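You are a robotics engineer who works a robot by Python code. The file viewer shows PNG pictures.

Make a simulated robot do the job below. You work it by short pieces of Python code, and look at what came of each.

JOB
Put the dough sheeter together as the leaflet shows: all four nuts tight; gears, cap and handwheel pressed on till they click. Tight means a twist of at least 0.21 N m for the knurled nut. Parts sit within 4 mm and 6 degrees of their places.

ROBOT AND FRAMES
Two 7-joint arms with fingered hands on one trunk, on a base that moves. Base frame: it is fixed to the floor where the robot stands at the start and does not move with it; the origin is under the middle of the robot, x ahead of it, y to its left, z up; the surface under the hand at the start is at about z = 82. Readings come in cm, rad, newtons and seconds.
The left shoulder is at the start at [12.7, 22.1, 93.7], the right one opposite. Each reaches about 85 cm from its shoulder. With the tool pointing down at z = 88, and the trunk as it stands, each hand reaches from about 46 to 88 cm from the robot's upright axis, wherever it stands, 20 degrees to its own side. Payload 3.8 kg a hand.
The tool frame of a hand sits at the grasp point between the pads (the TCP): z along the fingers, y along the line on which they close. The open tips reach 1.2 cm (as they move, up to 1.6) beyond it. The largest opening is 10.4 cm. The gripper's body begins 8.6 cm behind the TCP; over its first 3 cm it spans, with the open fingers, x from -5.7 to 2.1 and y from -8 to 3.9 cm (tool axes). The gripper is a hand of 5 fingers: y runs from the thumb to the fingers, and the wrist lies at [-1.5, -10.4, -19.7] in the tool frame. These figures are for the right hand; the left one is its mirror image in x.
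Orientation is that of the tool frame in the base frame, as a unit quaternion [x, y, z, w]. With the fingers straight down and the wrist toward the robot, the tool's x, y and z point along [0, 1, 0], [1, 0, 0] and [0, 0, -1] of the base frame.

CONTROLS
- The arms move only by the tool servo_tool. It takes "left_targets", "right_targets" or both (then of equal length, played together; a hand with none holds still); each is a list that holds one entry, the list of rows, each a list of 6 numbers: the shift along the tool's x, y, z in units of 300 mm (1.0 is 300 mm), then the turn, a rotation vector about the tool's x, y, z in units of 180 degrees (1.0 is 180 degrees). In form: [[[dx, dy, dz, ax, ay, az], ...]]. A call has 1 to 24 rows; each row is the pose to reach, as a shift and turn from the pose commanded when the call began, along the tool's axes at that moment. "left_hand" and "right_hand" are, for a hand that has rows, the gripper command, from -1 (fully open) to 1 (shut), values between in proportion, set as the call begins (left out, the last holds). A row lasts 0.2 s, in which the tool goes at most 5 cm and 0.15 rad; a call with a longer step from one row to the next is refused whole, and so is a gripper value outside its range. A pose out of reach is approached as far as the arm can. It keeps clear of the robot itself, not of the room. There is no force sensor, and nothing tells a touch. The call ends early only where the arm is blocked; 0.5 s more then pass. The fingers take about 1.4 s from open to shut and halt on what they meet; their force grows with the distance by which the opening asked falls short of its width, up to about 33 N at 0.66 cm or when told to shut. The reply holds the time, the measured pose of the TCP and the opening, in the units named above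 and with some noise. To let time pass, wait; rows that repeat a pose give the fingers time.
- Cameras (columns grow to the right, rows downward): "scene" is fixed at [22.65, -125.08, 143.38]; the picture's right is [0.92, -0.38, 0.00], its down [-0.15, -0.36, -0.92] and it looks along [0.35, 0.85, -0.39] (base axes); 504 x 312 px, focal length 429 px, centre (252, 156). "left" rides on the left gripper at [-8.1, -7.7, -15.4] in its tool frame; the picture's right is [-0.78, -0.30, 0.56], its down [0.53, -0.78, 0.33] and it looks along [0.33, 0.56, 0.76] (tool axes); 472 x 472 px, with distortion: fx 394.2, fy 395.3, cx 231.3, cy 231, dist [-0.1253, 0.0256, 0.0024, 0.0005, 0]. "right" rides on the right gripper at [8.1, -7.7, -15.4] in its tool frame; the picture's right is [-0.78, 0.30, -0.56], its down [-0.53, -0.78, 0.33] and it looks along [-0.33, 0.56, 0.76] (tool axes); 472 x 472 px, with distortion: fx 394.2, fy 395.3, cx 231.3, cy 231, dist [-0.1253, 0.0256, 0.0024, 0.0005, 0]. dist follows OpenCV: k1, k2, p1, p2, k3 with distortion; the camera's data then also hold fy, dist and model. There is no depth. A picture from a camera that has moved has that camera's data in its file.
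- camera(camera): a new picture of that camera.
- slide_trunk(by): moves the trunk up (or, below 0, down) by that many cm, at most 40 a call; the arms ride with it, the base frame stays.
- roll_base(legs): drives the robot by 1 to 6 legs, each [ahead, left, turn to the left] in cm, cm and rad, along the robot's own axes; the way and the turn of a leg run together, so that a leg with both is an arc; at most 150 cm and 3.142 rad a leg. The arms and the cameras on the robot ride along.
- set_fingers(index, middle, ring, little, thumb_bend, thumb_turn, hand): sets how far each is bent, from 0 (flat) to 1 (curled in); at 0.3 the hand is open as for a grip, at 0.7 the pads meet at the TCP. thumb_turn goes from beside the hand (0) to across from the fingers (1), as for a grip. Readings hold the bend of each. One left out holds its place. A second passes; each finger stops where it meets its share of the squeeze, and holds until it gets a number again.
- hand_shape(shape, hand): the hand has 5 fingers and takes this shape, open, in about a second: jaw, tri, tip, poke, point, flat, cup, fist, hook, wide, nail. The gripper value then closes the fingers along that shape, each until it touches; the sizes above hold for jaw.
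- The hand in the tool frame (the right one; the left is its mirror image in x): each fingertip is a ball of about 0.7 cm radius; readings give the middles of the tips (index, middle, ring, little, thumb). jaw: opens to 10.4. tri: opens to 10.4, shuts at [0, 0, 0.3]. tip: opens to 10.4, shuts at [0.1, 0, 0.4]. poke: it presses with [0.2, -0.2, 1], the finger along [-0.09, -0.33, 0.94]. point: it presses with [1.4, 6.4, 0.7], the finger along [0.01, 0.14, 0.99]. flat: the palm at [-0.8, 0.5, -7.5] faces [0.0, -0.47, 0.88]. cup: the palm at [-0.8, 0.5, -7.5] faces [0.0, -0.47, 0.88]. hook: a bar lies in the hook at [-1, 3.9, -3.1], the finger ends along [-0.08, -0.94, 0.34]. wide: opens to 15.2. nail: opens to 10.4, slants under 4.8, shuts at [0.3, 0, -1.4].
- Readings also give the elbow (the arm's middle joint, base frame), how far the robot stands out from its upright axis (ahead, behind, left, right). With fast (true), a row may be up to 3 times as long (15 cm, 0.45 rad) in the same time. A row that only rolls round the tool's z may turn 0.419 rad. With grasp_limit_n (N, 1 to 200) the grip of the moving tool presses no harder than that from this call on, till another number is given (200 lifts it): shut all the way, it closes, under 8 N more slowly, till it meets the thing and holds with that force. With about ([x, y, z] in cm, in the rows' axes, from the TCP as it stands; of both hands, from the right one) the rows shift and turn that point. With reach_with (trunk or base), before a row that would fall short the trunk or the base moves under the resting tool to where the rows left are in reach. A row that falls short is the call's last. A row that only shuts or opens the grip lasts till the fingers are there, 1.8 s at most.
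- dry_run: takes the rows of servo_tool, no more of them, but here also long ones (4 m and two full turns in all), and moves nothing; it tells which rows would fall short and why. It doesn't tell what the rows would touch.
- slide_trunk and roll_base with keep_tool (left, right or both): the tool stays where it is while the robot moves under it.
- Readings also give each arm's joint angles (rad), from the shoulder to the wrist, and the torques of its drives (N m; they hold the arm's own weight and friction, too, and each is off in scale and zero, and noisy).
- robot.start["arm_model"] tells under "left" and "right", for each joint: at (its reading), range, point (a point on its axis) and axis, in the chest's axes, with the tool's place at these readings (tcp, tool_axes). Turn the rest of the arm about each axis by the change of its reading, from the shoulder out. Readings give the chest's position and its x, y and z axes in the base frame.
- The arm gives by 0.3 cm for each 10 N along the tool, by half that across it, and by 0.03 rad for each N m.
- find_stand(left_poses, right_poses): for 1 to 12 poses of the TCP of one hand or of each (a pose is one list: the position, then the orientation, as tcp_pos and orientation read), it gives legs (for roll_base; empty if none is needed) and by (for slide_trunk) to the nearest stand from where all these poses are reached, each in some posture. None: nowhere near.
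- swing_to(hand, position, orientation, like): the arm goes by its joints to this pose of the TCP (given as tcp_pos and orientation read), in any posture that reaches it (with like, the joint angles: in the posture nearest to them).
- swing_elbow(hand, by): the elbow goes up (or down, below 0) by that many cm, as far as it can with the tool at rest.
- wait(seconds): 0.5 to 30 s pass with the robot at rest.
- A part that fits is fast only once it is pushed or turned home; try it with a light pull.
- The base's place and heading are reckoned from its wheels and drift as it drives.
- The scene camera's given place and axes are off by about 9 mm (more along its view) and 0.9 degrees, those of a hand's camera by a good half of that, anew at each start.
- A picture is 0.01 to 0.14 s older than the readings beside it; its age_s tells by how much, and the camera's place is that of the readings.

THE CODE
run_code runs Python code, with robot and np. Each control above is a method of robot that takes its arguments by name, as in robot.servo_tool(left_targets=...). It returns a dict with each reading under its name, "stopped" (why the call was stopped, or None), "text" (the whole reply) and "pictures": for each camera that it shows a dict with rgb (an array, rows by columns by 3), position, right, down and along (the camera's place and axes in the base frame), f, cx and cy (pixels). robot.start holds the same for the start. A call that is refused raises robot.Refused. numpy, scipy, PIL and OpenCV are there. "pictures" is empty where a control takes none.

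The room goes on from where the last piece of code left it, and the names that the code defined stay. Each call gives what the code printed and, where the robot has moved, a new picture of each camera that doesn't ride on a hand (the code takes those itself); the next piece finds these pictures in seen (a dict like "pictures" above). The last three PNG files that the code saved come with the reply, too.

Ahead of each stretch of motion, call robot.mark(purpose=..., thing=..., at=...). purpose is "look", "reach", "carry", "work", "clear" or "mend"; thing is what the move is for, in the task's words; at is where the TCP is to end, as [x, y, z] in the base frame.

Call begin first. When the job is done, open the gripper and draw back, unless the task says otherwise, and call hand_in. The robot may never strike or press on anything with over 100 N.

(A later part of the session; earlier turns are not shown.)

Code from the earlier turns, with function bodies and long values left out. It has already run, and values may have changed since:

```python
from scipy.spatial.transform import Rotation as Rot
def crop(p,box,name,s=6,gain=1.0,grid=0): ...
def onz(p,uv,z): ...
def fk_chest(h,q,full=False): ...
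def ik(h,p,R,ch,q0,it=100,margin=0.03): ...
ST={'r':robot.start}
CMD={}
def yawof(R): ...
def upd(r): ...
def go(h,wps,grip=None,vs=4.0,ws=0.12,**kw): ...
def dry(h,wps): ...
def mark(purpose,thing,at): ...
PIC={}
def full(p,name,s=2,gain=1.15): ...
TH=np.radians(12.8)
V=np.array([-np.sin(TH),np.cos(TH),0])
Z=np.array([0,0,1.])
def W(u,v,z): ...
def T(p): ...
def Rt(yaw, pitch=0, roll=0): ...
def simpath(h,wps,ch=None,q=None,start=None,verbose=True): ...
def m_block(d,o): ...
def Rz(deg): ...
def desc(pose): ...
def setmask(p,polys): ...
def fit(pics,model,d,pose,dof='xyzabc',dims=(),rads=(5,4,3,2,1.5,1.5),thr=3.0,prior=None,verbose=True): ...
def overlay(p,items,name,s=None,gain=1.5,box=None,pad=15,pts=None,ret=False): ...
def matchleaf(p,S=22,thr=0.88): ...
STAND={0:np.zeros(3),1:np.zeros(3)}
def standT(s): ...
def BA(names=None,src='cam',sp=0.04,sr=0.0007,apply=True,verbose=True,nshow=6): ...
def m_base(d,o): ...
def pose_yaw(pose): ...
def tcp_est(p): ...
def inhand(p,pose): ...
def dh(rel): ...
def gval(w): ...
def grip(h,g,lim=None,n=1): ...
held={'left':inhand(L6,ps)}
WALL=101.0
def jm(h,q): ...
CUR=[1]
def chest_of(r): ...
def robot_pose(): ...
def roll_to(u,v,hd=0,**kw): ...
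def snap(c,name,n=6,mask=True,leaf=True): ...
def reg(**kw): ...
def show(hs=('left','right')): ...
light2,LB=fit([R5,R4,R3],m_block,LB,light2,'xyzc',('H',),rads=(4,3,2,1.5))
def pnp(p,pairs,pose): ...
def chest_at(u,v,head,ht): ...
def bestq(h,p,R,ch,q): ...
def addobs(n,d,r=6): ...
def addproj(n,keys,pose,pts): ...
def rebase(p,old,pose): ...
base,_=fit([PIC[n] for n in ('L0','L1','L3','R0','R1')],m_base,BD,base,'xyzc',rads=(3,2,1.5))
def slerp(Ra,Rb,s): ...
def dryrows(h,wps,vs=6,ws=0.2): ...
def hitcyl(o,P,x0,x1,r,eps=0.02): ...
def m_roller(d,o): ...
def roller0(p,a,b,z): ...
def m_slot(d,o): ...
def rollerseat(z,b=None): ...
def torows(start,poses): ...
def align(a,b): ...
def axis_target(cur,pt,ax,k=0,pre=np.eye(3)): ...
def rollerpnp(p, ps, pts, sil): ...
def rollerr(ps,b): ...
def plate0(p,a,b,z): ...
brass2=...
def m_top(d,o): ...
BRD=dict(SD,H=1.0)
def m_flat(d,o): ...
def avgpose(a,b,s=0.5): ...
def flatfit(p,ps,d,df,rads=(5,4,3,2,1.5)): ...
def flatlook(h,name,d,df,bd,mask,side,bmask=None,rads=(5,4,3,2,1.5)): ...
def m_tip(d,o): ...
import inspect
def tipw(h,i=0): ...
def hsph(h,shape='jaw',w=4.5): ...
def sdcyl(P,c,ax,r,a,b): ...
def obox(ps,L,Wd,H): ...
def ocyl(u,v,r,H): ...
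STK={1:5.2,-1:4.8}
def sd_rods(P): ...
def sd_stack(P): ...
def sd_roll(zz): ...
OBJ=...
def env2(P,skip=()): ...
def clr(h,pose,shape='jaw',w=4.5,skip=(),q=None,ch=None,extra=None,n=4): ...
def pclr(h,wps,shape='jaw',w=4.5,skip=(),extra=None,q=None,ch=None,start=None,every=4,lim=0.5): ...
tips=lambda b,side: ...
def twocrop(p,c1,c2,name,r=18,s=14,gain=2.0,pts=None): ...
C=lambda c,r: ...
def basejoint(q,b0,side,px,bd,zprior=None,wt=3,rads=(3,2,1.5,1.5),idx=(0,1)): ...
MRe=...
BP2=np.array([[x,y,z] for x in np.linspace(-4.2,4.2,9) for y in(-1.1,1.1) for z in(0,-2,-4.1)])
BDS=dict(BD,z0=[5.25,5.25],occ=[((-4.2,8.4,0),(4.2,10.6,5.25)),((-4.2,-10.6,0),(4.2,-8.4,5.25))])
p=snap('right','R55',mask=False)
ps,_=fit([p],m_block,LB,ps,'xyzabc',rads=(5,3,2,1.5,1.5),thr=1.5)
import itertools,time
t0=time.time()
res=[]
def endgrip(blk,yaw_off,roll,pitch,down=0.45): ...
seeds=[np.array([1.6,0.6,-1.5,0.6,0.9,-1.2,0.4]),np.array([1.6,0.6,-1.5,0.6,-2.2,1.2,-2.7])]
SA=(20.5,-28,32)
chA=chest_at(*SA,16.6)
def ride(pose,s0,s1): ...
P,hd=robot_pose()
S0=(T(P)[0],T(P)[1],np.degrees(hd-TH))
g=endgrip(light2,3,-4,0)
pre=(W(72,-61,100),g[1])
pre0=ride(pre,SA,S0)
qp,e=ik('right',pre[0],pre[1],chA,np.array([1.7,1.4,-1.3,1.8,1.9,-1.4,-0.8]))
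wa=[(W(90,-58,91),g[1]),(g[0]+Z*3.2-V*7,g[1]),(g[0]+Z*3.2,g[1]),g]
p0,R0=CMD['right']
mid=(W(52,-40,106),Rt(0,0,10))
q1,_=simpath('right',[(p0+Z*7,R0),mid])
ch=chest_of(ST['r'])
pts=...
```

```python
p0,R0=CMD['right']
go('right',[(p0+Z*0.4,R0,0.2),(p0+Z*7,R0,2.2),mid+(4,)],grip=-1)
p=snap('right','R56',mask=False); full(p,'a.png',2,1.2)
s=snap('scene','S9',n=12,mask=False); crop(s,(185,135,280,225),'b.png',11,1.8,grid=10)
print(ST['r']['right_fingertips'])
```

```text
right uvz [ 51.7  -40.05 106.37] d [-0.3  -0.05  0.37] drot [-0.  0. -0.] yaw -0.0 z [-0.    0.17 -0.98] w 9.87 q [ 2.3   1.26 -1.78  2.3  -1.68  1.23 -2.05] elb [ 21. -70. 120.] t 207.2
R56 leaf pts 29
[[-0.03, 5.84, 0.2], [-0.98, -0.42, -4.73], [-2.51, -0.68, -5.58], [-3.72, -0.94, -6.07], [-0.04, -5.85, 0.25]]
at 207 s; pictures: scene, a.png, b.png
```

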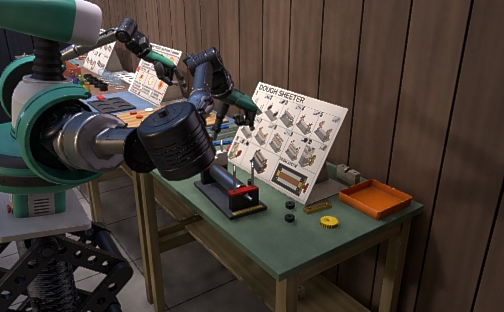

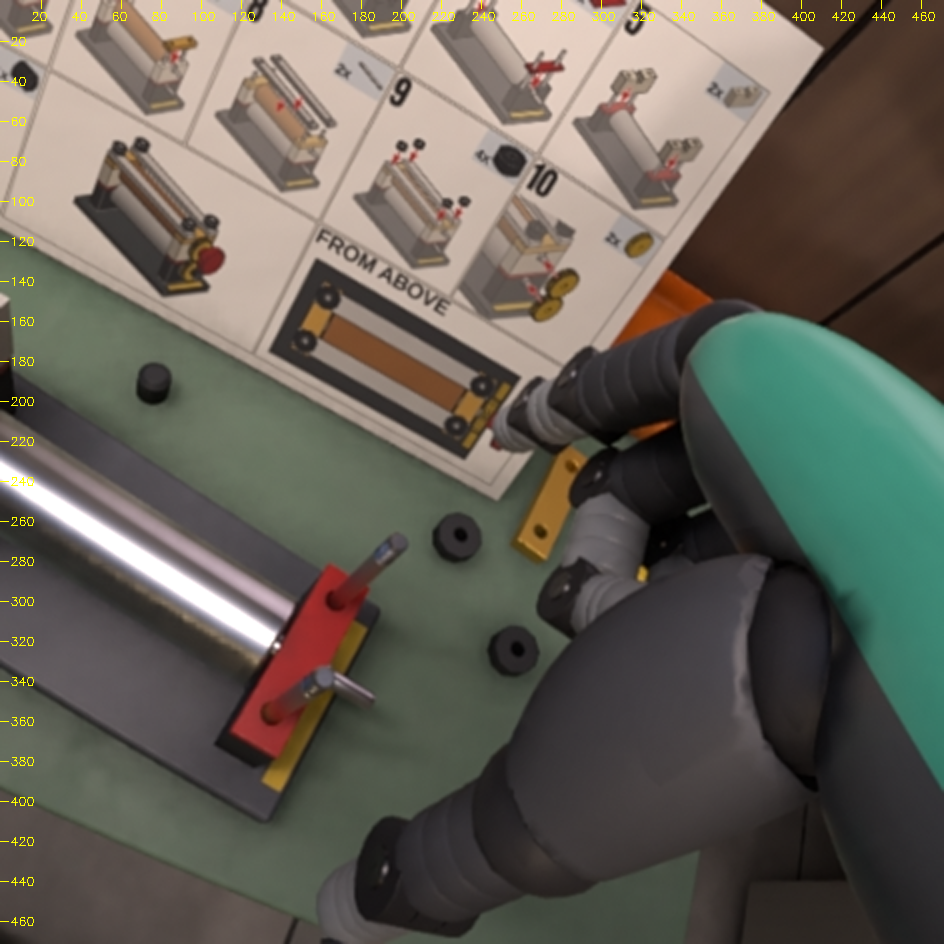

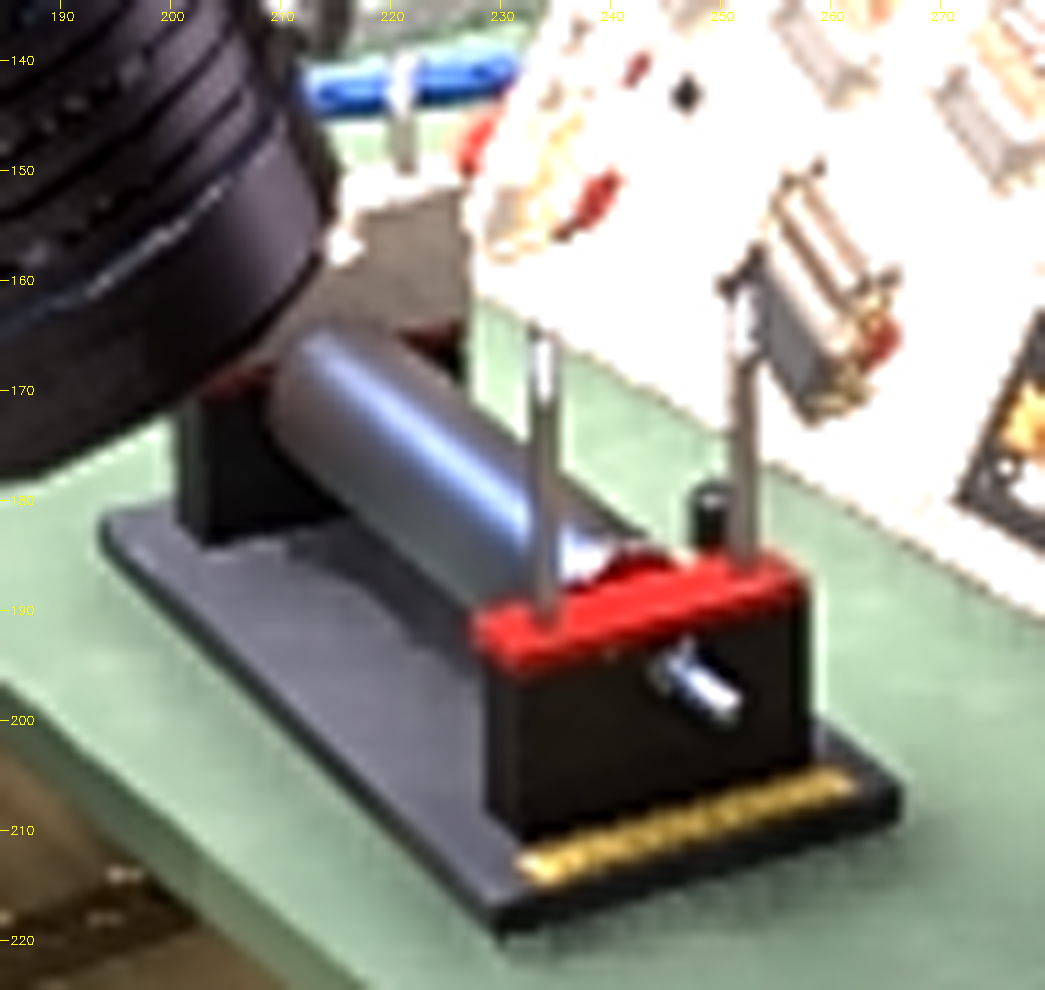

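```python
def swing(h,pose,like=None):
    Rs,ts=standT(STAND[CUR[0]]); p=Rs.T@(pose[0]-ts); R=Rs.T@pose[1]
    kw={} if like is None else dict(like=[float(x) for x in like])
    r=upd(robot.swing_to(hand=h,position=[float(x) for x in p],orientation=[float(x) for x in Rot.from_matrix(R).as_quat()],**kw)); CMD[h]=pose
    print(r['stopped'],[l for l in r['text'].split('\n') if not l.startswith(('t:','left_','right_','trunk travel','robot x','stands out','chest ','left joints allow','right joints allow'))]); show([h])
STK[1]=9.7
mark('reach','light block',g[0])
swing('right',pre0,qp)
print(ST['r']['stands out'])
```

```text
None []
right uvz [ 31.67 -76.9   99.96] d [-0.08  0.05 -0.04] drot [ 0.1 -0.1  0.1] yaw 52.4 z [ 0.06 -0.04 -1.  ] w 9.87 q [ 1.66  2.16 -1.37  1.74  2.26 -1.51 -1.39] elb [ -2. -68. 115.] t 212.4
[50.5, 37.4, 57.5, 69.8]
at 212 s; pictures: scene
```

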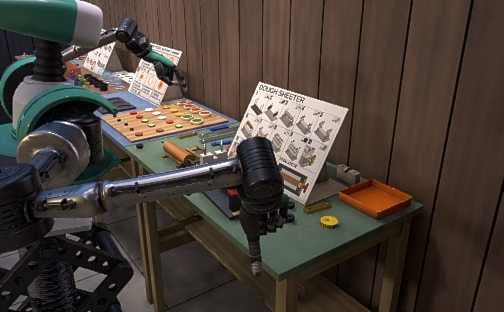

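```python
roll_to(*SA)
p=snap('right','R57',mask=False); full(p,'a.png',2,1.2)
pl=snap('left','L40',mask=False); full(pl,'b.png',2,1.2)
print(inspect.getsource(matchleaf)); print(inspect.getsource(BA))
```

```text
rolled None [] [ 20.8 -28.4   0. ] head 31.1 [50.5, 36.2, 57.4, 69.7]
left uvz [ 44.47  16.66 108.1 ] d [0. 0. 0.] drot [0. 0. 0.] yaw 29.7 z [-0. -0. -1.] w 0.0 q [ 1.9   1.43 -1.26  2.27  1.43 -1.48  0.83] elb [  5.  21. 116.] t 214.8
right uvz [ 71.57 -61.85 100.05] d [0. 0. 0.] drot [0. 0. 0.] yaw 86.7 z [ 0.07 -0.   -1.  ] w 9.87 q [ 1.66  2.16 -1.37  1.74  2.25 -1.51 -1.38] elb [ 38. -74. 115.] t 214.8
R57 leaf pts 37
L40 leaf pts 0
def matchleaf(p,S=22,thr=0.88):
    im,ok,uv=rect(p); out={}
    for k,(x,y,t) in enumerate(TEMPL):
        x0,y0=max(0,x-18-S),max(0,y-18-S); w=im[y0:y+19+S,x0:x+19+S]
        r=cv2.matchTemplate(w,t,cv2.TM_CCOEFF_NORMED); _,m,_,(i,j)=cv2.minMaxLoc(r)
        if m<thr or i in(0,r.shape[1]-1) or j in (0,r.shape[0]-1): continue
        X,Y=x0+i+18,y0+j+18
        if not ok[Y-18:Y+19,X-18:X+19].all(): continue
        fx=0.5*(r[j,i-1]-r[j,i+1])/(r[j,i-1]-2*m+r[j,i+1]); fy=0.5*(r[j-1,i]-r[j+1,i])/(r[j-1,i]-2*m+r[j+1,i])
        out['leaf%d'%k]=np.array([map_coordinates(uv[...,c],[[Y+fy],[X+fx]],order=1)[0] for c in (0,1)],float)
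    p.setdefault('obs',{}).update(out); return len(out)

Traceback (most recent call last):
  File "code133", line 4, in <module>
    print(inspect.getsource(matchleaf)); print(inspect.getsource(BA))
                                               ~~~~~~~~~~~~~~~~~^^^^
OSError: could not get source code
at 215 s; pictures: scene, a.png, b.png
```

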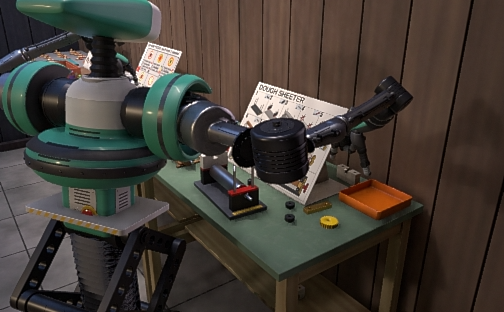

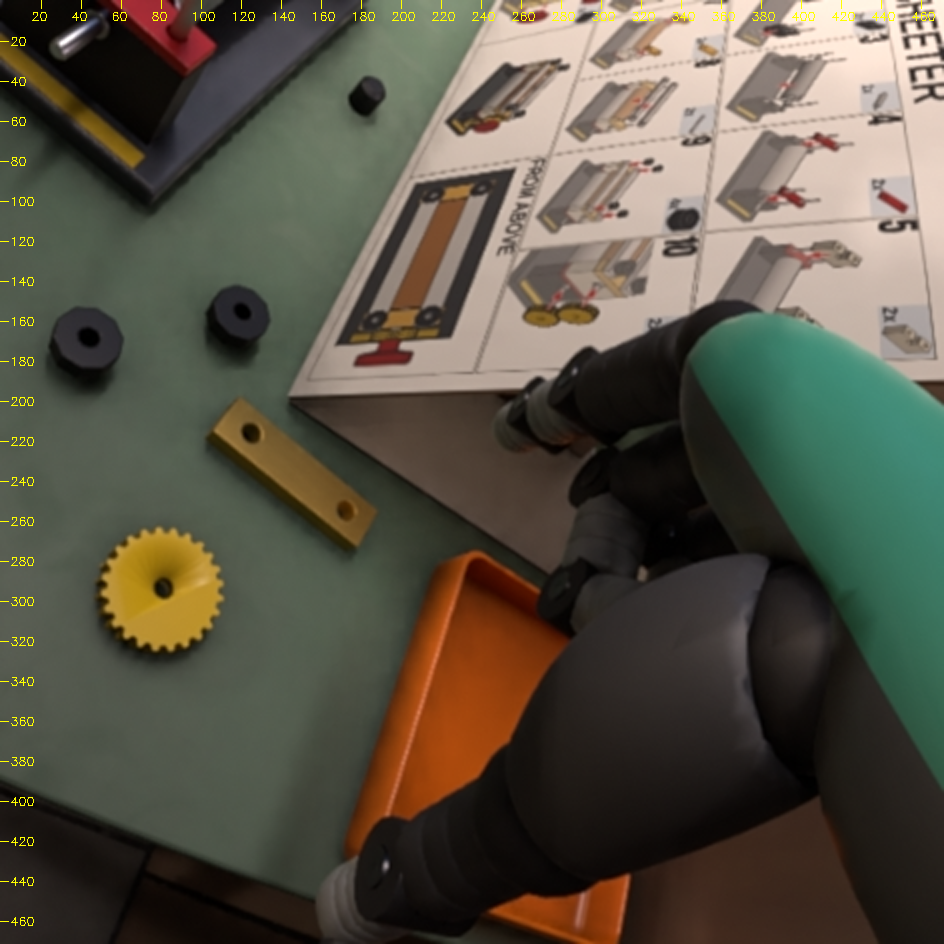

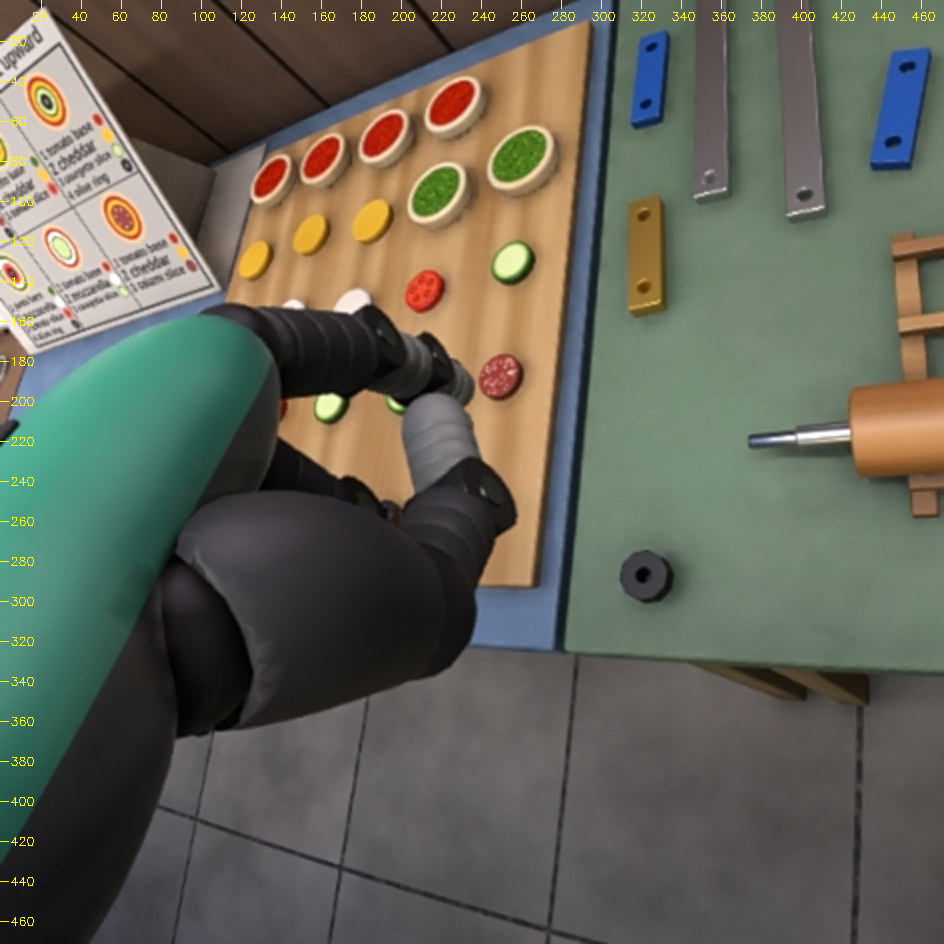

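```python
t0=time.time(); reg(); print(time.time()-t0, STAND[CUR[0]]); show()
p=PIC['R57']; b2,_=fit([p],m_flat,dict(BRD),brass2,'xyc',rads=(6,4,3,2,1.5)); print(desc(brass2))
overlay(p,[(m_flat,BRD,brass2),(m_base,BDS,base)],'a.png',gain=1.4,box=(0,0,300,340),s=3)
```

```text
cam cost 382 n 1245 tips [-0.3 -0.1 -0.5  0.1 -0.3 -0.3 -0.6 -0.4  0.7 -0.   0.2  0.3  0.4  0.6
  0.6  0.9]
left [-0.32  0.13  0.68] [0.32 0.01 0.37] sd [0.03 0.03 0.03] [0.04 0.03 0.03]
right [ 0.03 -0.22  1.41] [-0.48  0.24 -0.03] sd [0.02 0.03 0.03] [0.03 0.03 0.03]
stands {2: [-0.069, -0.033, 0.003], 3: [-0.101, -0.297, -0.002], 4: [-0.073, -0.009, 0.005]}
  R52 24 med 0.06 max 0.5 [ 0.07 -0.04 -0.15] [-0.03  0.04  0.01]
  R53 24 med 0.05 max 0.3 [ 0.05 -0.    0.09] [ 0.07 -0.05 -0.05]
  R54 15 med 0.04 max 0.1 [ 0.03  0.04 -0.01] [0.03 0.   0.01]
  R55 14 med 0.04 max 0.2 [-0.03 -0.01 -0.03] [-0.    0.02  0.  ]
  R56 29 med 0.02 max 0.1 [-0.   -0.01  0.03] [ 0.01 -0.01 -0.01]
  R57 37 med 0.04 max 0.1 [-0.   -0.   -0.01] [-0.02 -0.02  0.  ]
5.386213064193726 [-0.07256367 -0.00913322  0.00496079]
left uvz [ 44.28  16.86 108.1 ] d [-0. -0.  0.] drot [0. 0. 0.] yaw 30.0 z [-0. -0. -1.] w 0.0 q [ 1.9   1.43 -1.26  2.27  1.43 -1.48  0.83] elb [  5.  21. 116.] t 214.8
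right uvz [ 71.9  -61.47 100.05] d [-0.  0.  0.] drot [ 0. -0. -0.] yaw 87.1 z [ 0.07 -0.   -1.  ] w 9.87 q [ 1.66  2.16 -1.37  1.74  2.25 -1.51 -1.38] elb [ 39. -74. 115.] t 214.8
uvz [ 72.48 -51.2   83.14] yaw -8.39 zaxis [0. 0. 1.] {} n 283 med 0.17 sd [0.007 0.004 0.002]
uvz [ 72.47 -51.18  83.14] yaw -8.36 zaxis [0. 0. 1.]
at 215 s; pictures: a.png
```

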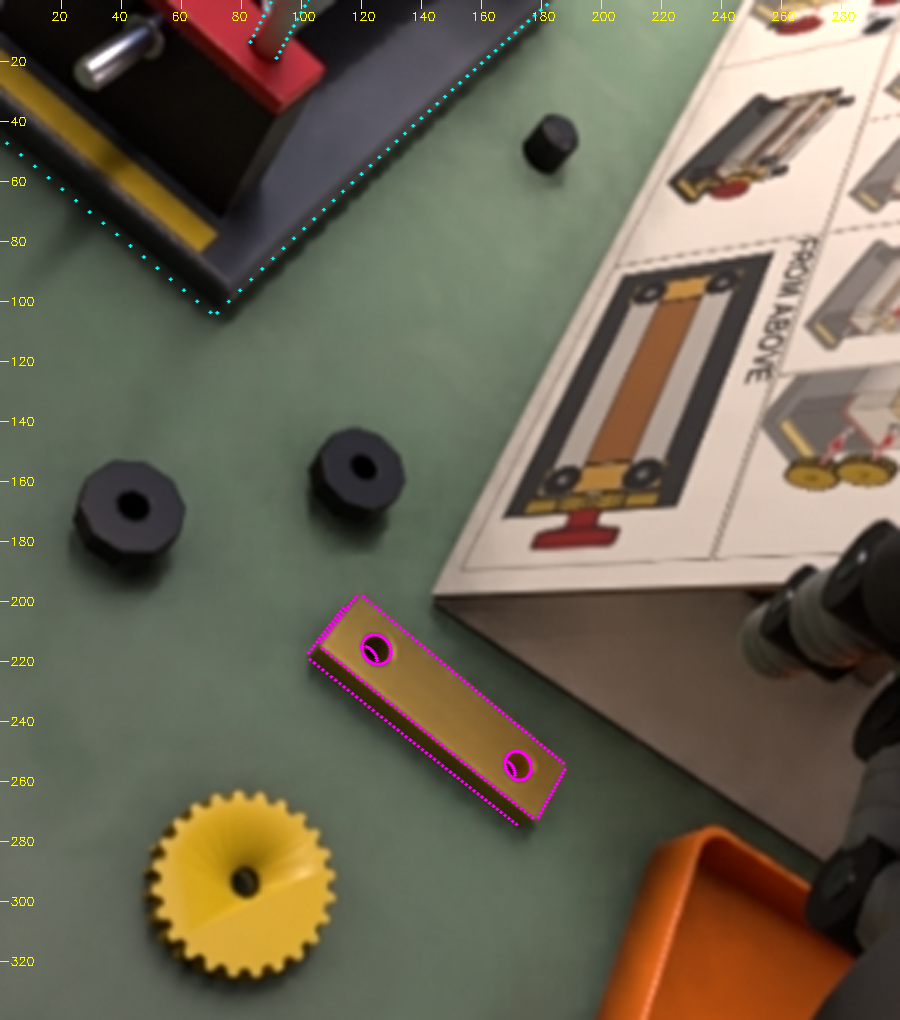

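```python
wa=[(W(88,-58,92),g[1],3.5),(g[0]+Z*3.2-V*7,g[1],2.5)]
q=pclr('right',wa+[(g[0]+Z*3.2,g[1]),g],'tip',9.6,(),every=5)
if dry('right',wa+[(g[0]+Z*3.2,g[1]),g]):
    go('right',wa,grip=-0.95)
    p=snap('right','R58',mask=False); full(p,'a.png',2,1.5); print(ST['r']['right_fingertips'])
    s=snap('scene','S10',n=12,mask=False); crop(s,(290,70,430,240),'b.png',6,1.6,grid=10)
```

```text
[ 74.6 -60.9  98.7] [(8.2, 'leaflet', 'tip'), (13.9, 'tray', 'tip'), (14.7, 'brass2', 'tip')] e 0.000 jm 0.50
[ 88. -58.  92.] [(5.9, 'tray', 'tip'), (7.3, 'leaflet', 'palm'), (7.6, 'wall', 'palm')] e 0.000 jm 0.60
[ 93.6 -48.7  88.9] [(1.6, 'light2', 'tip'), (2.0, 'wall', 'palm'), (2.8, 'tray', 'tip')] e 0.000 jm 0.62
[ 93.6 -43.4  85.7] [(0.5, 'light2', 'tip'), (0.8, 'tray', 'tip'), (1.5, 'leaflet', 'cam')] e 0.000 jm 0.62
q [ 1.52  1.22 -1.55  0.97  2.25 -1.17 -1.44]
every row is in reach
right 
right uvz [ 93.42 -50.46  88.75] d [-0.16 -0.03 -0.15] drot [-0.1 -0.2  0.3] yaw 87.8 z [ 0.07 -0.01 -1.  ] w 9.0 q [ 1.52  1.29 -1.45  0.87  2.22 -1.34 -1.54] elb [ 60. -62. 112.] t 217.8
R58 leaf pts 0
[[-0.03, 5.76, 0.23], [-0.98, -0.42, -4.73], [-2.51, -0.68, -5.58], [-3.72, -0.94, -6.07], [0.01, -5.83, 0.21]]
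at 219 s; pictures: scene, a.png, b.png
```

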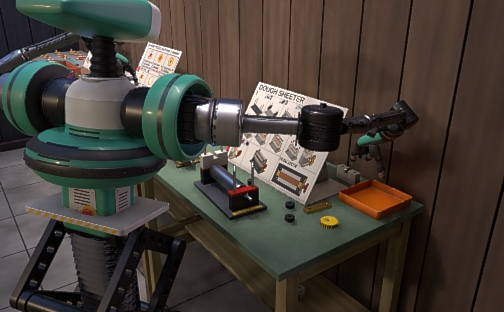

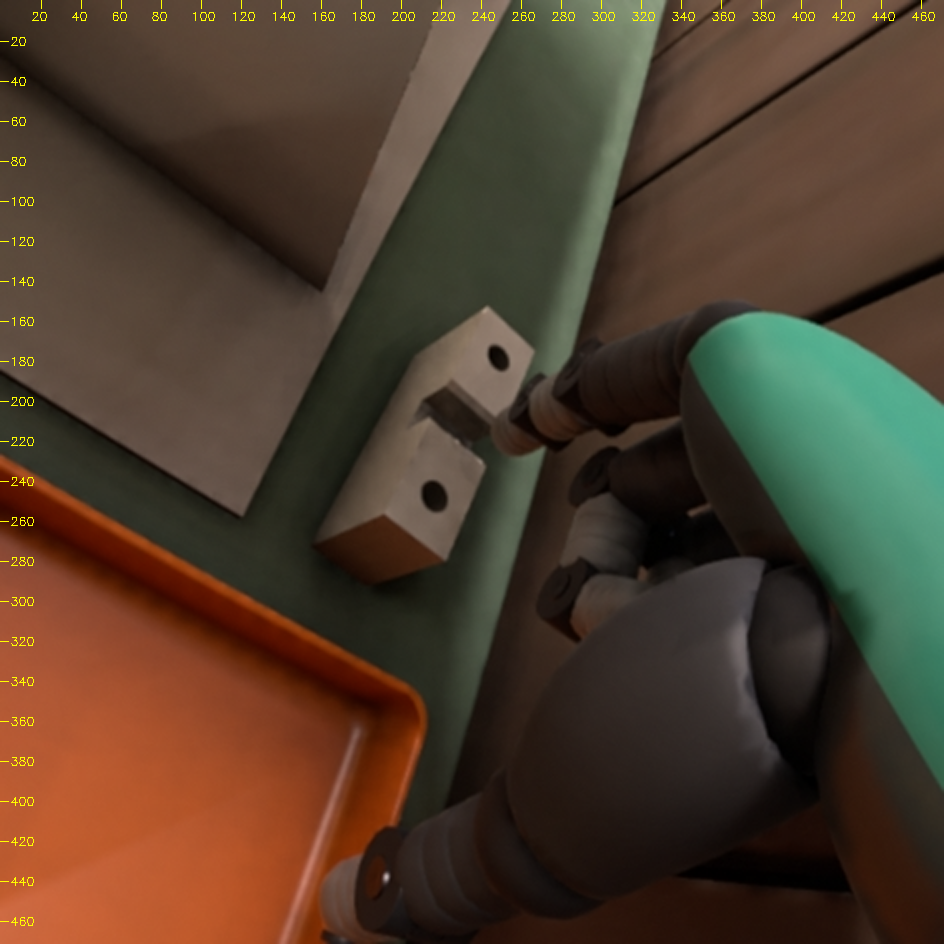

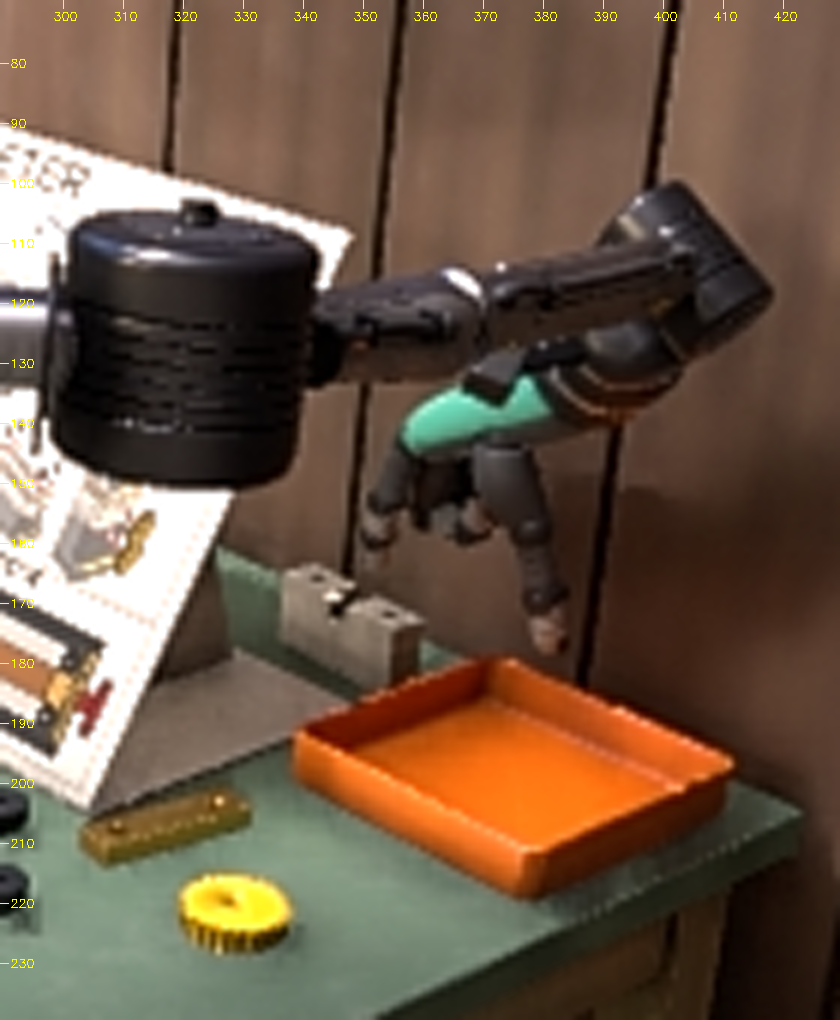

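```python
p=PIC['R58']; setmask(p,[[(244,205),(265,185),(300,170),(300,230),(250,230)]])
l,_=fit([p],m_block,LB,light2,'xyzc',rads=(6,4,3,2,1.5),thr=1.5); overlay(p,[(m_block,LB,l)],'a.png',gain=2)
for z in (84.5,85): print([T(onz(p,uv,z)).round(2) for uv in [(2,228),(100,283),(195,337)]])
print([T(onz(p,uv,82.07)).round(2) for uv in [(330,0),(275,230),(222,400),(120,258)]])
t,R=tcp_est(p); off=CMD['right'][0]-t; print(T(off).round(2))
```

```text
uvz [ 93.64 -43.53  86.05] yaw 84.53 zaxis [0. 0. 1.] {} n 176 med 0.14 sd [0.009 0.021 0.025 0.001]
[array([ 83.89, -50.62,  84.5 ]), array([ 88.86, -50.62,  84.5 ]), array([ 94.7 , -50.76,  84.5 ])]
[array([ 83.91, -50.79,  85.  ]), array([ 88.74, -50.79,  85.  ]), array([ 94.42, -50.92,  85.  ])]
[array([ 9.952e+01, -4.000e-02,  8.207e+01]), array([ 99.85, -39.46,  82.07]), array([ 99.23, -52.68,  82.07]), array([ 89.84, -47.95,  82.07])]
[0.01 0.07 0.17]
at 219 s; pictures: a.png
```

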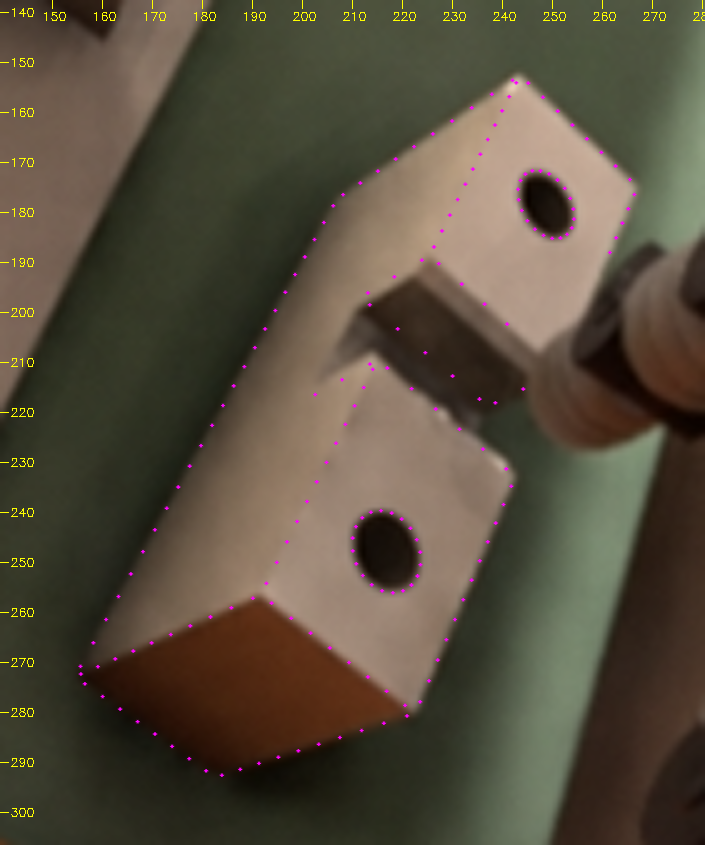

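```python
light2=(l[0]+Z*0.05,l[1]); OBJ['light2']=obox(light2,8.4,2.2,4.1)
g=endgrip(light2,2,-3,0,down=0.5); g=(g[0]+off+V*0.1,g[1])
go('right',[(g[0]+Z*2.9-V*1.5,g[1],2),(g[0]+Z*2.5,g[1],1.2),(g[0],g[1],0.8)])
p=snap('right','R59',mask=False); full(p,'a.png',2,1.6)
print(ST['r']['right_fingertips'])
```

```text
right uvz [ 93.59 -43.09  85.63] d [-0.03  0.26 -0.14] drot [-0.   0.1  0.1] yaw 86.7 z [ 0.05 -0.   -1.  ] w 9.0 q [ 1.5   1.21 -1.53  0.96  2.24 -1.18 -1.42] elb [ 61. -60. 111.] t 223.2
R59 leaf pts 0
[[-0.03, 5.76, 0.23], [-0.98, -0.42, -4.73], [-2.51, -0.68, -5.58], [-3.72, -0.94, -6.07], [0.01, -5.83, 0.21]]
at 223 s; pictures: scene, a.png
```

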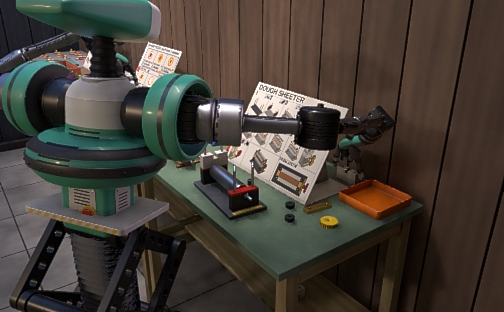

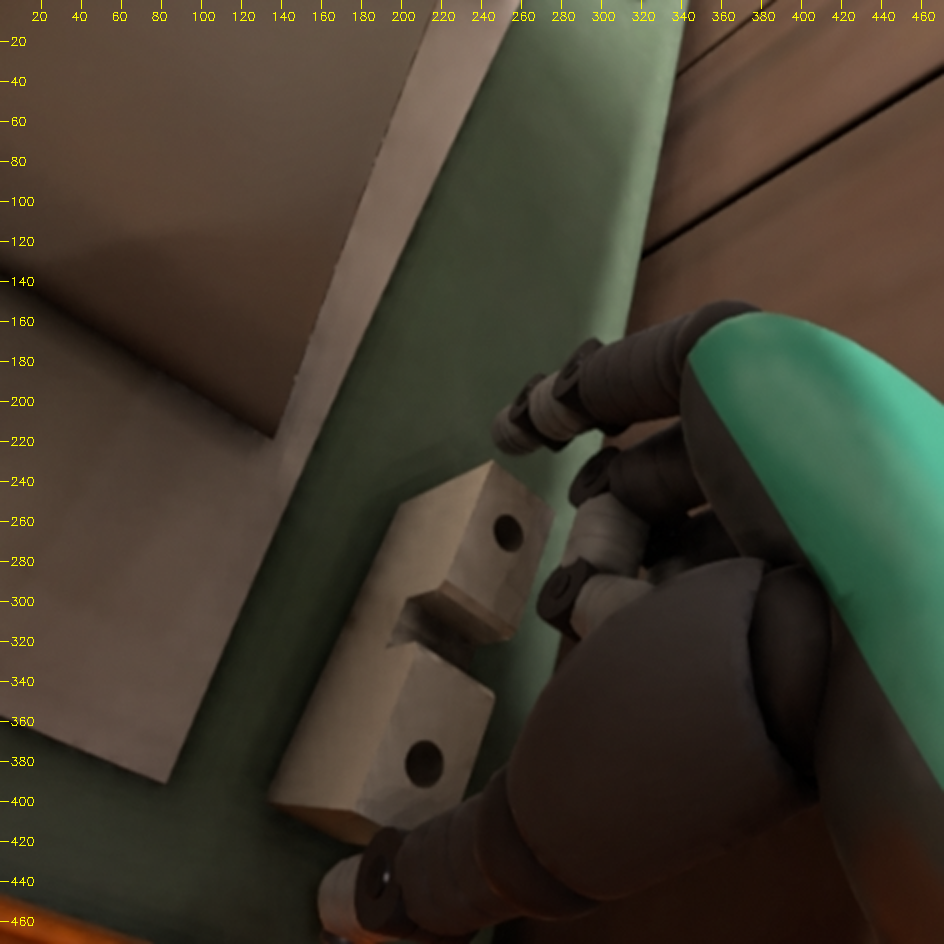

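```python
grip('right',1,15)
p0,R0=CMD['right']; mark('carry','light block',W(55,-39.8,92.5))
go('right',[(p0+Z*1.0-V*0.2,R0,0.5),(p0+Z*4.5-V*1.5,R0,1.2),(p0+Z*6-V*6,R0,2)])
print(ST['r']['right_fingertips'])
p=snap('right','R60',mask=False); setmask(p,MRe); t,R=tcp_est(p)
ps,_=fit([p],m_block,LB,(t+R@held['right'][0],R@held['right'][1]),'xyzabc',rads=(8,6,4,3,2,1.5,1.5),thr=1.5); held['right']=inhand(p,ps); print(dh(held['right']))
overlay(p,[(m_block,LB,ps)],'a.png',gain=1.8)
```

```text
right uvz [ 93.6  -43.11  85.66] d [-0.02  0.25 -0.11] drot [-0.   0.1  0.1] yaw 86.7 z [ 0.05 -0.   -1.  ] w 8.22 q [ 1.5   1.21 -1.53  0.96  2.24 -1.18 -1.42] elb [ 62. -60. 111.] t 226.6
[[-0.04, 4.46, 0.41], [-0.95, -0.31, -5.29], [-2.52, -0.68, -5.99], [-3.58, -0.76, -6.61], [0.04, -4.88, 0.35]] [0.4, 0.97, 0.98, 0.99, 0.37, 0.99]
right uvz [ 93.77 -49.2   91.78] d [0.15 0.16 0.01] drot [-0.  -0.1  0.1] yaw 86.7 z [ 0.05 -0.   -1.  ] w 8.22 q [ 1.59  1.27 -1.45  0.87  2.18 -1.38 -1.46] elb [ 61. -62. 113.] t 229.1
[[0.18, 4.52, 0.42], [-0.9, -0.18, -5.8], [-2.45, -0.48, -6.53], [-3.67, -0.63, -7.01], [0.04, -4.88, 0.35]]
R60 leaf pts 0
uvz [ 93.88 -49.3   92.3 ] yaw 84.90 zaxis [0.013 0.004 1.   ] {} n 154 med 0.10 sd [0.01  0.008 0.016 0.002 0.002 0.001]
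pos [-0.08 -0.12 -0.47] x [-0.031  1.     0.006] z [-0.065  0.004 -0.998]
at 229 s; pictures: scene, a.png
```

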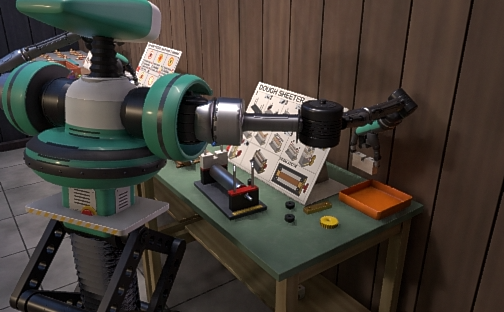

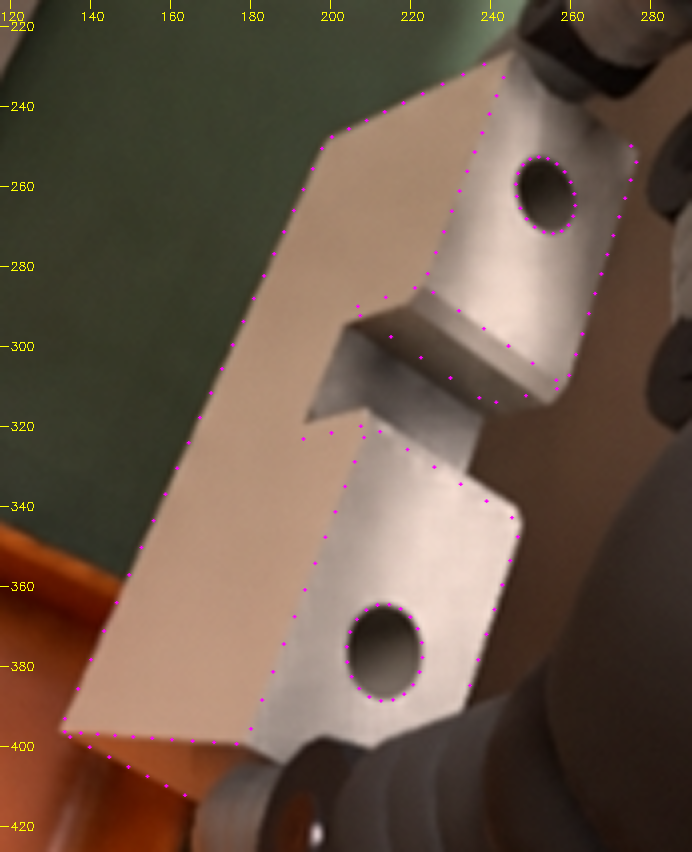

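```python
TASK={'right':[('blk hi',(55,-39.8,102.5),Rt(-6)),('blk lo',(55,-39.8,92.4),Rt(-6,0,20)),('brass',(72.5,-51.2,83.2),Rt(-8)),('nutA',(61.6,-51.4,83),Rt(30)),('nf+',(52.2,-39.5,96.5),Rt(90)),('nf-',(52.2,-39.5,96.5),Rt(-45)),('nb+',(57.8,-40,96.5),Rt(90)),('gear lo',(55,-42,87.5),Rt(-6,0,70)),('gear hi',(54.5,-46,92),Rt(-6,0,70)),('gearA',(69,-58.6,83),Rt(-6,0,-20))],
'left':[('wood180',(57.1,3.8,85),Rt(-180)),('wood0',(57.1,3.8,85),Rt(0)),('wplace',(56,-30.3,92.3),Rt(-6)),('wplace hi',(56,-30.3,101),Rt(-6)),('wplace186',(56,-30.3,92.3),Rt(-186,-20)),('brass1',(71.8,24.4,83.2),Rt(3)),('bplace',(57,-21,98),Rt(-6)),('bar1',(82.8,14.2,83.2),Rt(-90)),('bar2',(85.8,20,83.2),Rt(-90)),('bar2+',(85.8,20,83.2),Rt(90)),('barpl',(53.2,-30,98),Rt(-6)),('nutC',(93,-2.3,83),Rt(0)),('gearB',(92,4.2,83),Rt(0)),('nutD',(47.8,25,83),Rt(0)),('nl+',(54.2,-20.6,96.5),Rt(45)),('nl-',(54.2,-20.6,96.5),Rt(-90))]}
def seedq(h,R):
    y=yawof(R)-np.degrees(TH); y=(y+180)%360-180
    if h=='left' and y>150: y-=360
    s=-y if h=='left' else y
    return np.array([1.7,1.0,-1.3,1.8,1.5+0.005*s,-1.3,0.8-0.0185*s])
def evalstand(S,ht,tasks=TASK,sw=True):
    ch=chest_at(*S,ht); out={}
    for h in tasks:
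        for nm,pos,R in tasks[h]:
            q,e=ik(h,W(*pos),R,ch,seedq(h,R),it=60,margin=0.1)
            out[nm]=round(jm(h,q),2) if e<2e-3 else -round(e*20,1)
    return out
for S,ht in [((14,-14,-20),16.6),((14,-18,-20),16.6),((12,-18,-25),16.6),((14,-14,-20),22),((16,-12,-25),22),((10,-16,-30),16.6)]:
    print(S,ht,evalstand(S,ht))
```

```text
(14, -14, -20) 16.6 {'blk hi': 0.34, 'blk lo': 0.33, 'brass': 1.01, 'nutA': 0.94, 'nf+': 0.61, 'nf-': 0.2, 'nb+': 0.56, 'gear lo': 0.2, 'gear hi': 0.12, 'gearA': 0.96, 'wood180': 0.26, 'wood0': np.float64(-4.6), 'wplace': 0.27, 'wplace hi': 0.2, 'wplace186': 0.51, 'brass1': 0.64, 'bplace': 0.22, 'bar1': 0.39, 'bar2': np.float64(-3.8), 'bar2+': 0.41, 'barpl': 0.17, 'nutC': 0.97, 'gearB': 1.07, 'nutD': np.float64(-1.1), 'nl+': 0.11, 'nl-': 0.29}
(14, -18, -20) 16.6 {'blk hi': 0.33, 'blk lo': 0.29, 'brass': 0.97, 'nutA': 0.86, 'nf+': 0.67, 'nf-': 0.14, 'nb+': 0.61, 'gear lo': 0.33, 'gear hi': 0.21, 'gearA': 0.94, 'wood180': 0.22, 'wood0': np.float64(-4.2), 'wplace': 0.26, 'wplace hi': 0.19, 'wplace186': 0.5, 'brass1': 0.69, 'bplace': 0.11, 'bar1': np.float64(-4.4), 'bar2': np.float64(-5.2), 'bar2+': 0.46, 'barpl': 0.17, 'nutC': 0.99, 'gearB': 1.05, 'nutD': np.float64(-0.2), 'nl+': 0.11, 'nl-': 0.22}
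(12, -18, -25) 16.6 {'blk hi': 0.48, 'blk lo': 0.44, 'brass': 0.73, 'nutA': 1.05, 'nf+': 0.63, 'nf-': 0.2, 'nb+': 0.57, 'gear lo': 0.53, 'gear hi': 0.44, 'gearA': 0.84, 'wood180': 0.21, 'wood0': np.float64(-3.8), 'wplace': 0.27, 'wplace hi': 0.19, 'wplace186': 0.49, 'brass1': 0.62, 'bplace': np.float64(-0.1), 'bar1': np.float64(-1.7), 'bar2': np.float64(-6.3), 'bar2+': 0.49, 'barpl': 0.17, 'nutC': 0.96, 'gearB': 1.01, 'nutD': 0.1, 'nl+': 0.12, 'nl-': 0.22}
(14, -14, -20) 22 {'blk hi': 0.33, 'blk lo': 0.4, 'brass': 0.93, 'nutA': 1.07, 'nf+': 0.7, 'nf-': 0.28, 'nb+': 0.64, 'gear lo': 0.21, 'gear hi': 0.11, 'gearA': 0.91, 'wood180': 0.37, 'wood0': np.float64(-2.1), 'wplace': 0.35, 'wplace hi': 0.27, 'wplace186': 0.59, 'brass1': 0.74, 'bplace': 0.24, 'bar1': np.float64(-1.3), 'bar2': np.float64(-5.1), 'bar2+': 0.55, 'barpl': 0.24, 'nutC': 0.77, 'gearB': 0.9, 'nutD': 0.1, 'nl+': 0.11, 'nl-': 0.32}
(16, -12, -25) 22 {'blk hi': 0.34, 'blk lo': 0.43, 'brass': 0.86, 'nutA': 1.12, 'nf+': 0.66, 'nf-': 0.3, 'nb+': 0.6, 'gear lo': 0.25, 'gear hi': 0.19, 'gearA': 0.91, 'wood180': 0.43, 'wood0': np.float64(-4.7), 'wplace': 0.28, 'wplace hi': 0.21, 'wplace186': 0.62, 'brass1': 0.6, 'bplace': 0.18, 'bar1': 0.53, 'bar2': np.float64(-2.0), 'bar2+': 0.47, 'barpl': 0.18, 'nutC': 1.01, 'gearB': 1.01, 'nutD': np.float64(-0.3), 'nl+': 0.11, 'nl-': 0.22}
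(10, -16, -30) 16.6 {'blk hi': 0.65, 'blk lo': 0.62, 'brass': 0.44, 'nutA': 0.89, 'nf+': 0.56, 'nf-': 0.29, 'nb+': 0.48, 'gear lo': 0.59, 'gear hi': 0.53, 'gearA': 0.61, 'wood180': 0.23, 'wood0': np.float64(-3.5), 'wplace': 0.28, 'wplace hi': 0.19, 'wplace186': 0.47, 'brass1': 0.55, 'bplace': 0.13, 'bar1': np.float64(-1.9), 'bar2': np.float64(-6.7), 'bar2+': 0.5, 'barpl': 0.17, 'nutC': 0.92, 'gearB': 0.98, 'nutD': 0.1, 'nl+': 0.12, 'nl-': 0.25}
at 229 s; pictures: none, as the robot has not moved
```

```python
TASK['left']=[t for t in TASK['left'] if t[0] not in('bar1','bar2')]+[('bar1+',(82.8,14.2,83.2),Rt(90))]
for S,ht in [((10,-14,-15),16.6),((10,-14,-20),16.6),((9,-16,-20),16.6),((11,-16,-12),16.6),((11,-15,-15),20),((8,-12,-25),16.6),((12,-16,-8),16.6)]:
    print(S,ht,{k:float(v) for k,v in evalstand(S,ht).items()})
```

```text
(10, -14, -15) 16.6 {'blk hi': 0.42, 'blk lo': 0.4, 'brass': 1.01, 'nutA': 1.03, 'nf+': 0.6, 'nf-': 0.21, 'nb+': 0.54, 'gear lo': 0.15, 'gear hi': 0.1, 'gearA': 0.98, 'wood180': 0.2, 'wood0': -0.5, 'wplace': 0.38, 'wplace hi': 0.3, 'wplace186': 0.44, 'brass1': 0.84, 'bplace': 0.35, 'bar2+': -2.0, 'barpl': 0.28, 'nutC': -0.6, 'gearB': 0.46, 'nutD': 0.12, 'nl+': 0.1, 'nl-': 0.5, 'bar1+': 0.42}
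(10, -14, -20) 16.6 {'blk hi': 0.49, 'blk lo': 0.48, 'brass': 0.84, 'nutA': 1.13, 'nf+': 0.58, 'nf-': 0.24, 'nb+': 0.52, 'gear lo': 0.34, 'gear hi': 0.27, 'gearA': 0.96, 'wood180': 0.21, 'wood0': -1.7, 'wplace': 0.34, 'wplace hi': 0.27, 'wplace186': 0.46, 'brass1': 0.79, 'bplace': 0.32, 'bar2+': -0.6, 'barpl': 0.24, 'nutC': 0.54, 'gearB': 0.71, 'nutD': 0.1, 'nl+': 0.1, 'nl-': 0.43, 'bar1+': 0.37}
(9, -16, -20) 16.6 {'blk hi': 0.53, 'blk lo': 0.5, 'brass': 0.78, 'nutA': 1.14, 'nf+': 0.6, 'nf-': 0.23, 'nb+': 0.53, 'gear lo': 0.42, 'gear hi': 0.34, 'gearA': 0.91, 'wood180': 0.18, 'wood0': -0.9, 'wplace': 0.36, 'wplace hi': 0.28, 'wplace186': 0.45, 'brass1': 0.86, 'bplace': 0.3, 'bar2+': -1.6, 'barpl': 0.26, 'nutC': 0.36, 'gearB': 0.57, 'nutD': 0.11, 'nl+': 0.1, 'nl-': 0.43, 'bar1+': 0.42}
(11, -16, -12) 16.6 {'blk hi': 0.33, 'blk lo': 0.3, 'brass': 1.06, 'nutA': 0.89, 'nf+': 0.65, 'nf-': 0.16, 'nb+': 0.59, 'gear lo': 0.1, 'gear hi': 0.1, 'gearA': 0.97, 'wood180': 0.19, 'wood0': -0.4, 'wplace': 0.38, 'wplace hi': 0.31, 'wplace186': 0.45, 'brass1': 0.87, 'bplace': 0.36, 'bar2+': -2.1, 'barpl': 0.28, 'nutC': -0.5, 'gearB': 0.45, 'nutD': 0.16, 'nl+': 0.11, 'nl-': 0.48, 'bar1+': 0.43}
(11, -15, -15) 20 {'blk hi': 0.37, 'blk lo': 0.39, 'brass': 1.0, 'nutA': 1.04, 'nf+': 0.68, 'nf-': 0.24, 'nb+': 0.62, 'gear lo': 0.15, 'gear hi': 0.1, 'gearA': 0.94, 'wood180': 0.27, 'wood0': 0.11, 'wplace': 0.41, 'wplace hi': 0.33, 'wplace186': 0.51, 'brass1': 0.88, 'bplace': 0.35, 'bar2+': -2.2, 'barpl': 0.31, 'nutC': -0.7, 'gearB': 0.4, 'nutD': 0.19, 'nl+': 0.13, 'nl-': 0.47, 'bar1+': 0.47}
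(8, -12, -25) 16.6 {'blk hi': 0.67, 'blk lo': 0.67, 'brass': 0.43, 'nutA': 0.98, 'nf+': 0.51, 'nf-': 0.33, 'nb+': 0.43, 'gear lo': 0.46, 'gear hi': 0.41, 'gearA': 0.7, 'wood180': 0.22, 'wood0': -1.5, 'wplace': 0.35, 'wplace hi': 0.26, 'wplace186': 0.44, 'brass1': 0.78, 'bplace': 0.31, 'bar2+': -5.1, 'barpl': 0.24, 'nutC': 0.45, 'gearB': 0.66, 'nutD': 0.1, 'nl+': 0.1, 'nl-': 0.45, 'bar1+': 0.38}
(12, -16, -8) 16.6 {'blk hi': 0.23, 'blk lo': 0.21, 'brass': 1.06, 'nutA': 0.79, 'nf+': 0.62, 'nf-': 0.13, 'nb+': 0.62, 'gear lo': 0.11, 'gear hi': -2.2, 'gearA': 0.95, 'wood180': 0.19, 'wood0': -0.1, 'wplace': 0.39, 'wplace hi': 0.32, 'wplace186': 0.43, 'brass1': 0.88, 'bplace': 0.37, 'bar2+': -2.4, 'barpl': 0.3, 'nutC': -1.2, 'gearB': 0.32, 'nutD': 0.16, 'nl+': 0.11, 'nl-': 0.51, 'bar1+': 0.41}
at 229 s; pictures: none, as the robot has not moved
```

```python
SC=(12.5,-15,-20); OBJ.pop('light2',None)
p0,R0=CMD['right']
wr=[(W(90,-57,95),R0,3),(W(78,-59,100),Rt(65,0,-3),4),(W(66,-53,103.5),Rt(20,0,-3),4)]
ex=held['right'][0]+BP2@held['right'][1].T
q=pclr('right',wr,'tip',8.4,('table',),extra=ex,every=4)
qq,e=ik('right',wr[-1][0],wr[-1][1],chest_at(*SC,16.6),q); print(qq.round(2),e)
dry('right',wr)
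```

```text
[ 92.7 -51.3  92.6] [(2.7, 'wall', 'palm'), (3.9, 'tray', 'part'), (6.9, 'leaflet', 'palm')] e 0.000 jm 0.60
[ 87.6 -57.4  96. ] [(5.8, 'leaflet', 'palm'), (7.3, 'tray', 'part'), (7.6, 'wall', 'palm')] e 0.000 jm 0.58
[ 78. -59. 100.] [(5.5, 'leaflet', 'finger'), (11.3, 'tray', 'part'), (13.6, 'brass2', 'part')] e 0.000 jm 0.51
[ 73.2 -56.6 101.4] [(5.9, 'leaflet', 'tip'), (13.1, 'wedge', 'finger'), (13.2, 'tray', 'part')] e 0.000 jm 0.28
[ 68.4 -54.2 102.8] [(8.5, 'leaflet', 'part'), (13.9, 'wedge', 'tip'), (15.9, 'gearA', 'part')] e 0.000 jm 0.08
[ 66.  -53.  103.5] [(10.3, 'leaflet', 'part'), (13.7, 'rods', 'part'), (14.9, 'wedge', 'tip')] e 0.000 jm 0.00
q [ 1.56  2.57 -1.1   2.51  1.77 -1.05  0.22]
[ 1.47  0.68 -0.89  1.41  1.29 -1.39 -0.12] 0.00016837856041685927
every row is in reach
right
at 229 s; pictures: scene
```

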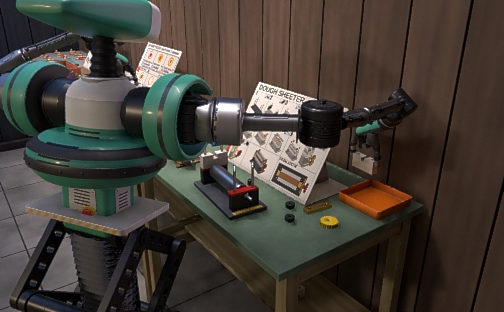

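```python
wr[-1]=(W(69,-55,103),Rt(35,0,-3),4)
q,_=simpath('right',wr); qq,e=ik('right',wr[-1][0],wr[-1][1],chest_at(*SC,16.6),q); print(qq.round(2),e)
go('right',wr)
roll_to(*SC,keep_tool='right')
p=snap('right','R61',mask=False); full(p,'a.png',2,1.2)
pl=snap('left','L41',mask=False); full(pl,'b.png',2,1.2)
```

```text
sim worst 0.0002 q [ 1.59  2.45 -1.2   2.31  1.91 -1.06 -0.2 ]
[ 1.6   0.57 -1.01  1.04  1.52 -1.36 -0.58] 1.1141804591332117e-05
right uvz [ 69.01 -54.85 103.19] d [0.01 0.15 0.19] drot [0.1 0.2 0.1] yaw 35.1 z [ 0.03 -0.04 -1.  ] w 8.22 q [ 1.66  2.44 -1.23  2.31  1.87 -1.11 -0.18] elb [ 31. -73. 116.] t 232.2
rolled None [] [ 12.8 -15.    0. ] head -20.3 [72.8, 37.6, 57.4, 43.7]
left uvz [ 62.38  -5.57 108.05] d [0. 0. 0.] drot [0. 0. 0.] yaw -21.8 z [-0. -0. -1.] w 0.0 q [ 1.9   1.43 -1.27  2.28  1.42 -1.48  0.83] elb [ 41.  28. 116.] t 240.0
right uvz [ 68.66 -55.47 103.07] d [0. 0. 0.] drot [0. 0. 0.] yaw 34.4 z [ 0.03 -0.04 -1.  ] w 8.03 q [ 1.64  0.6  -1.11  1.04  1.6  -1.32 -0.58] elb [ 29. -60. 113.] t 240.0
R61 leaf pts 14
L41 leaf pts 31
at 240 s; pictures: scene, a.png, b.png
```

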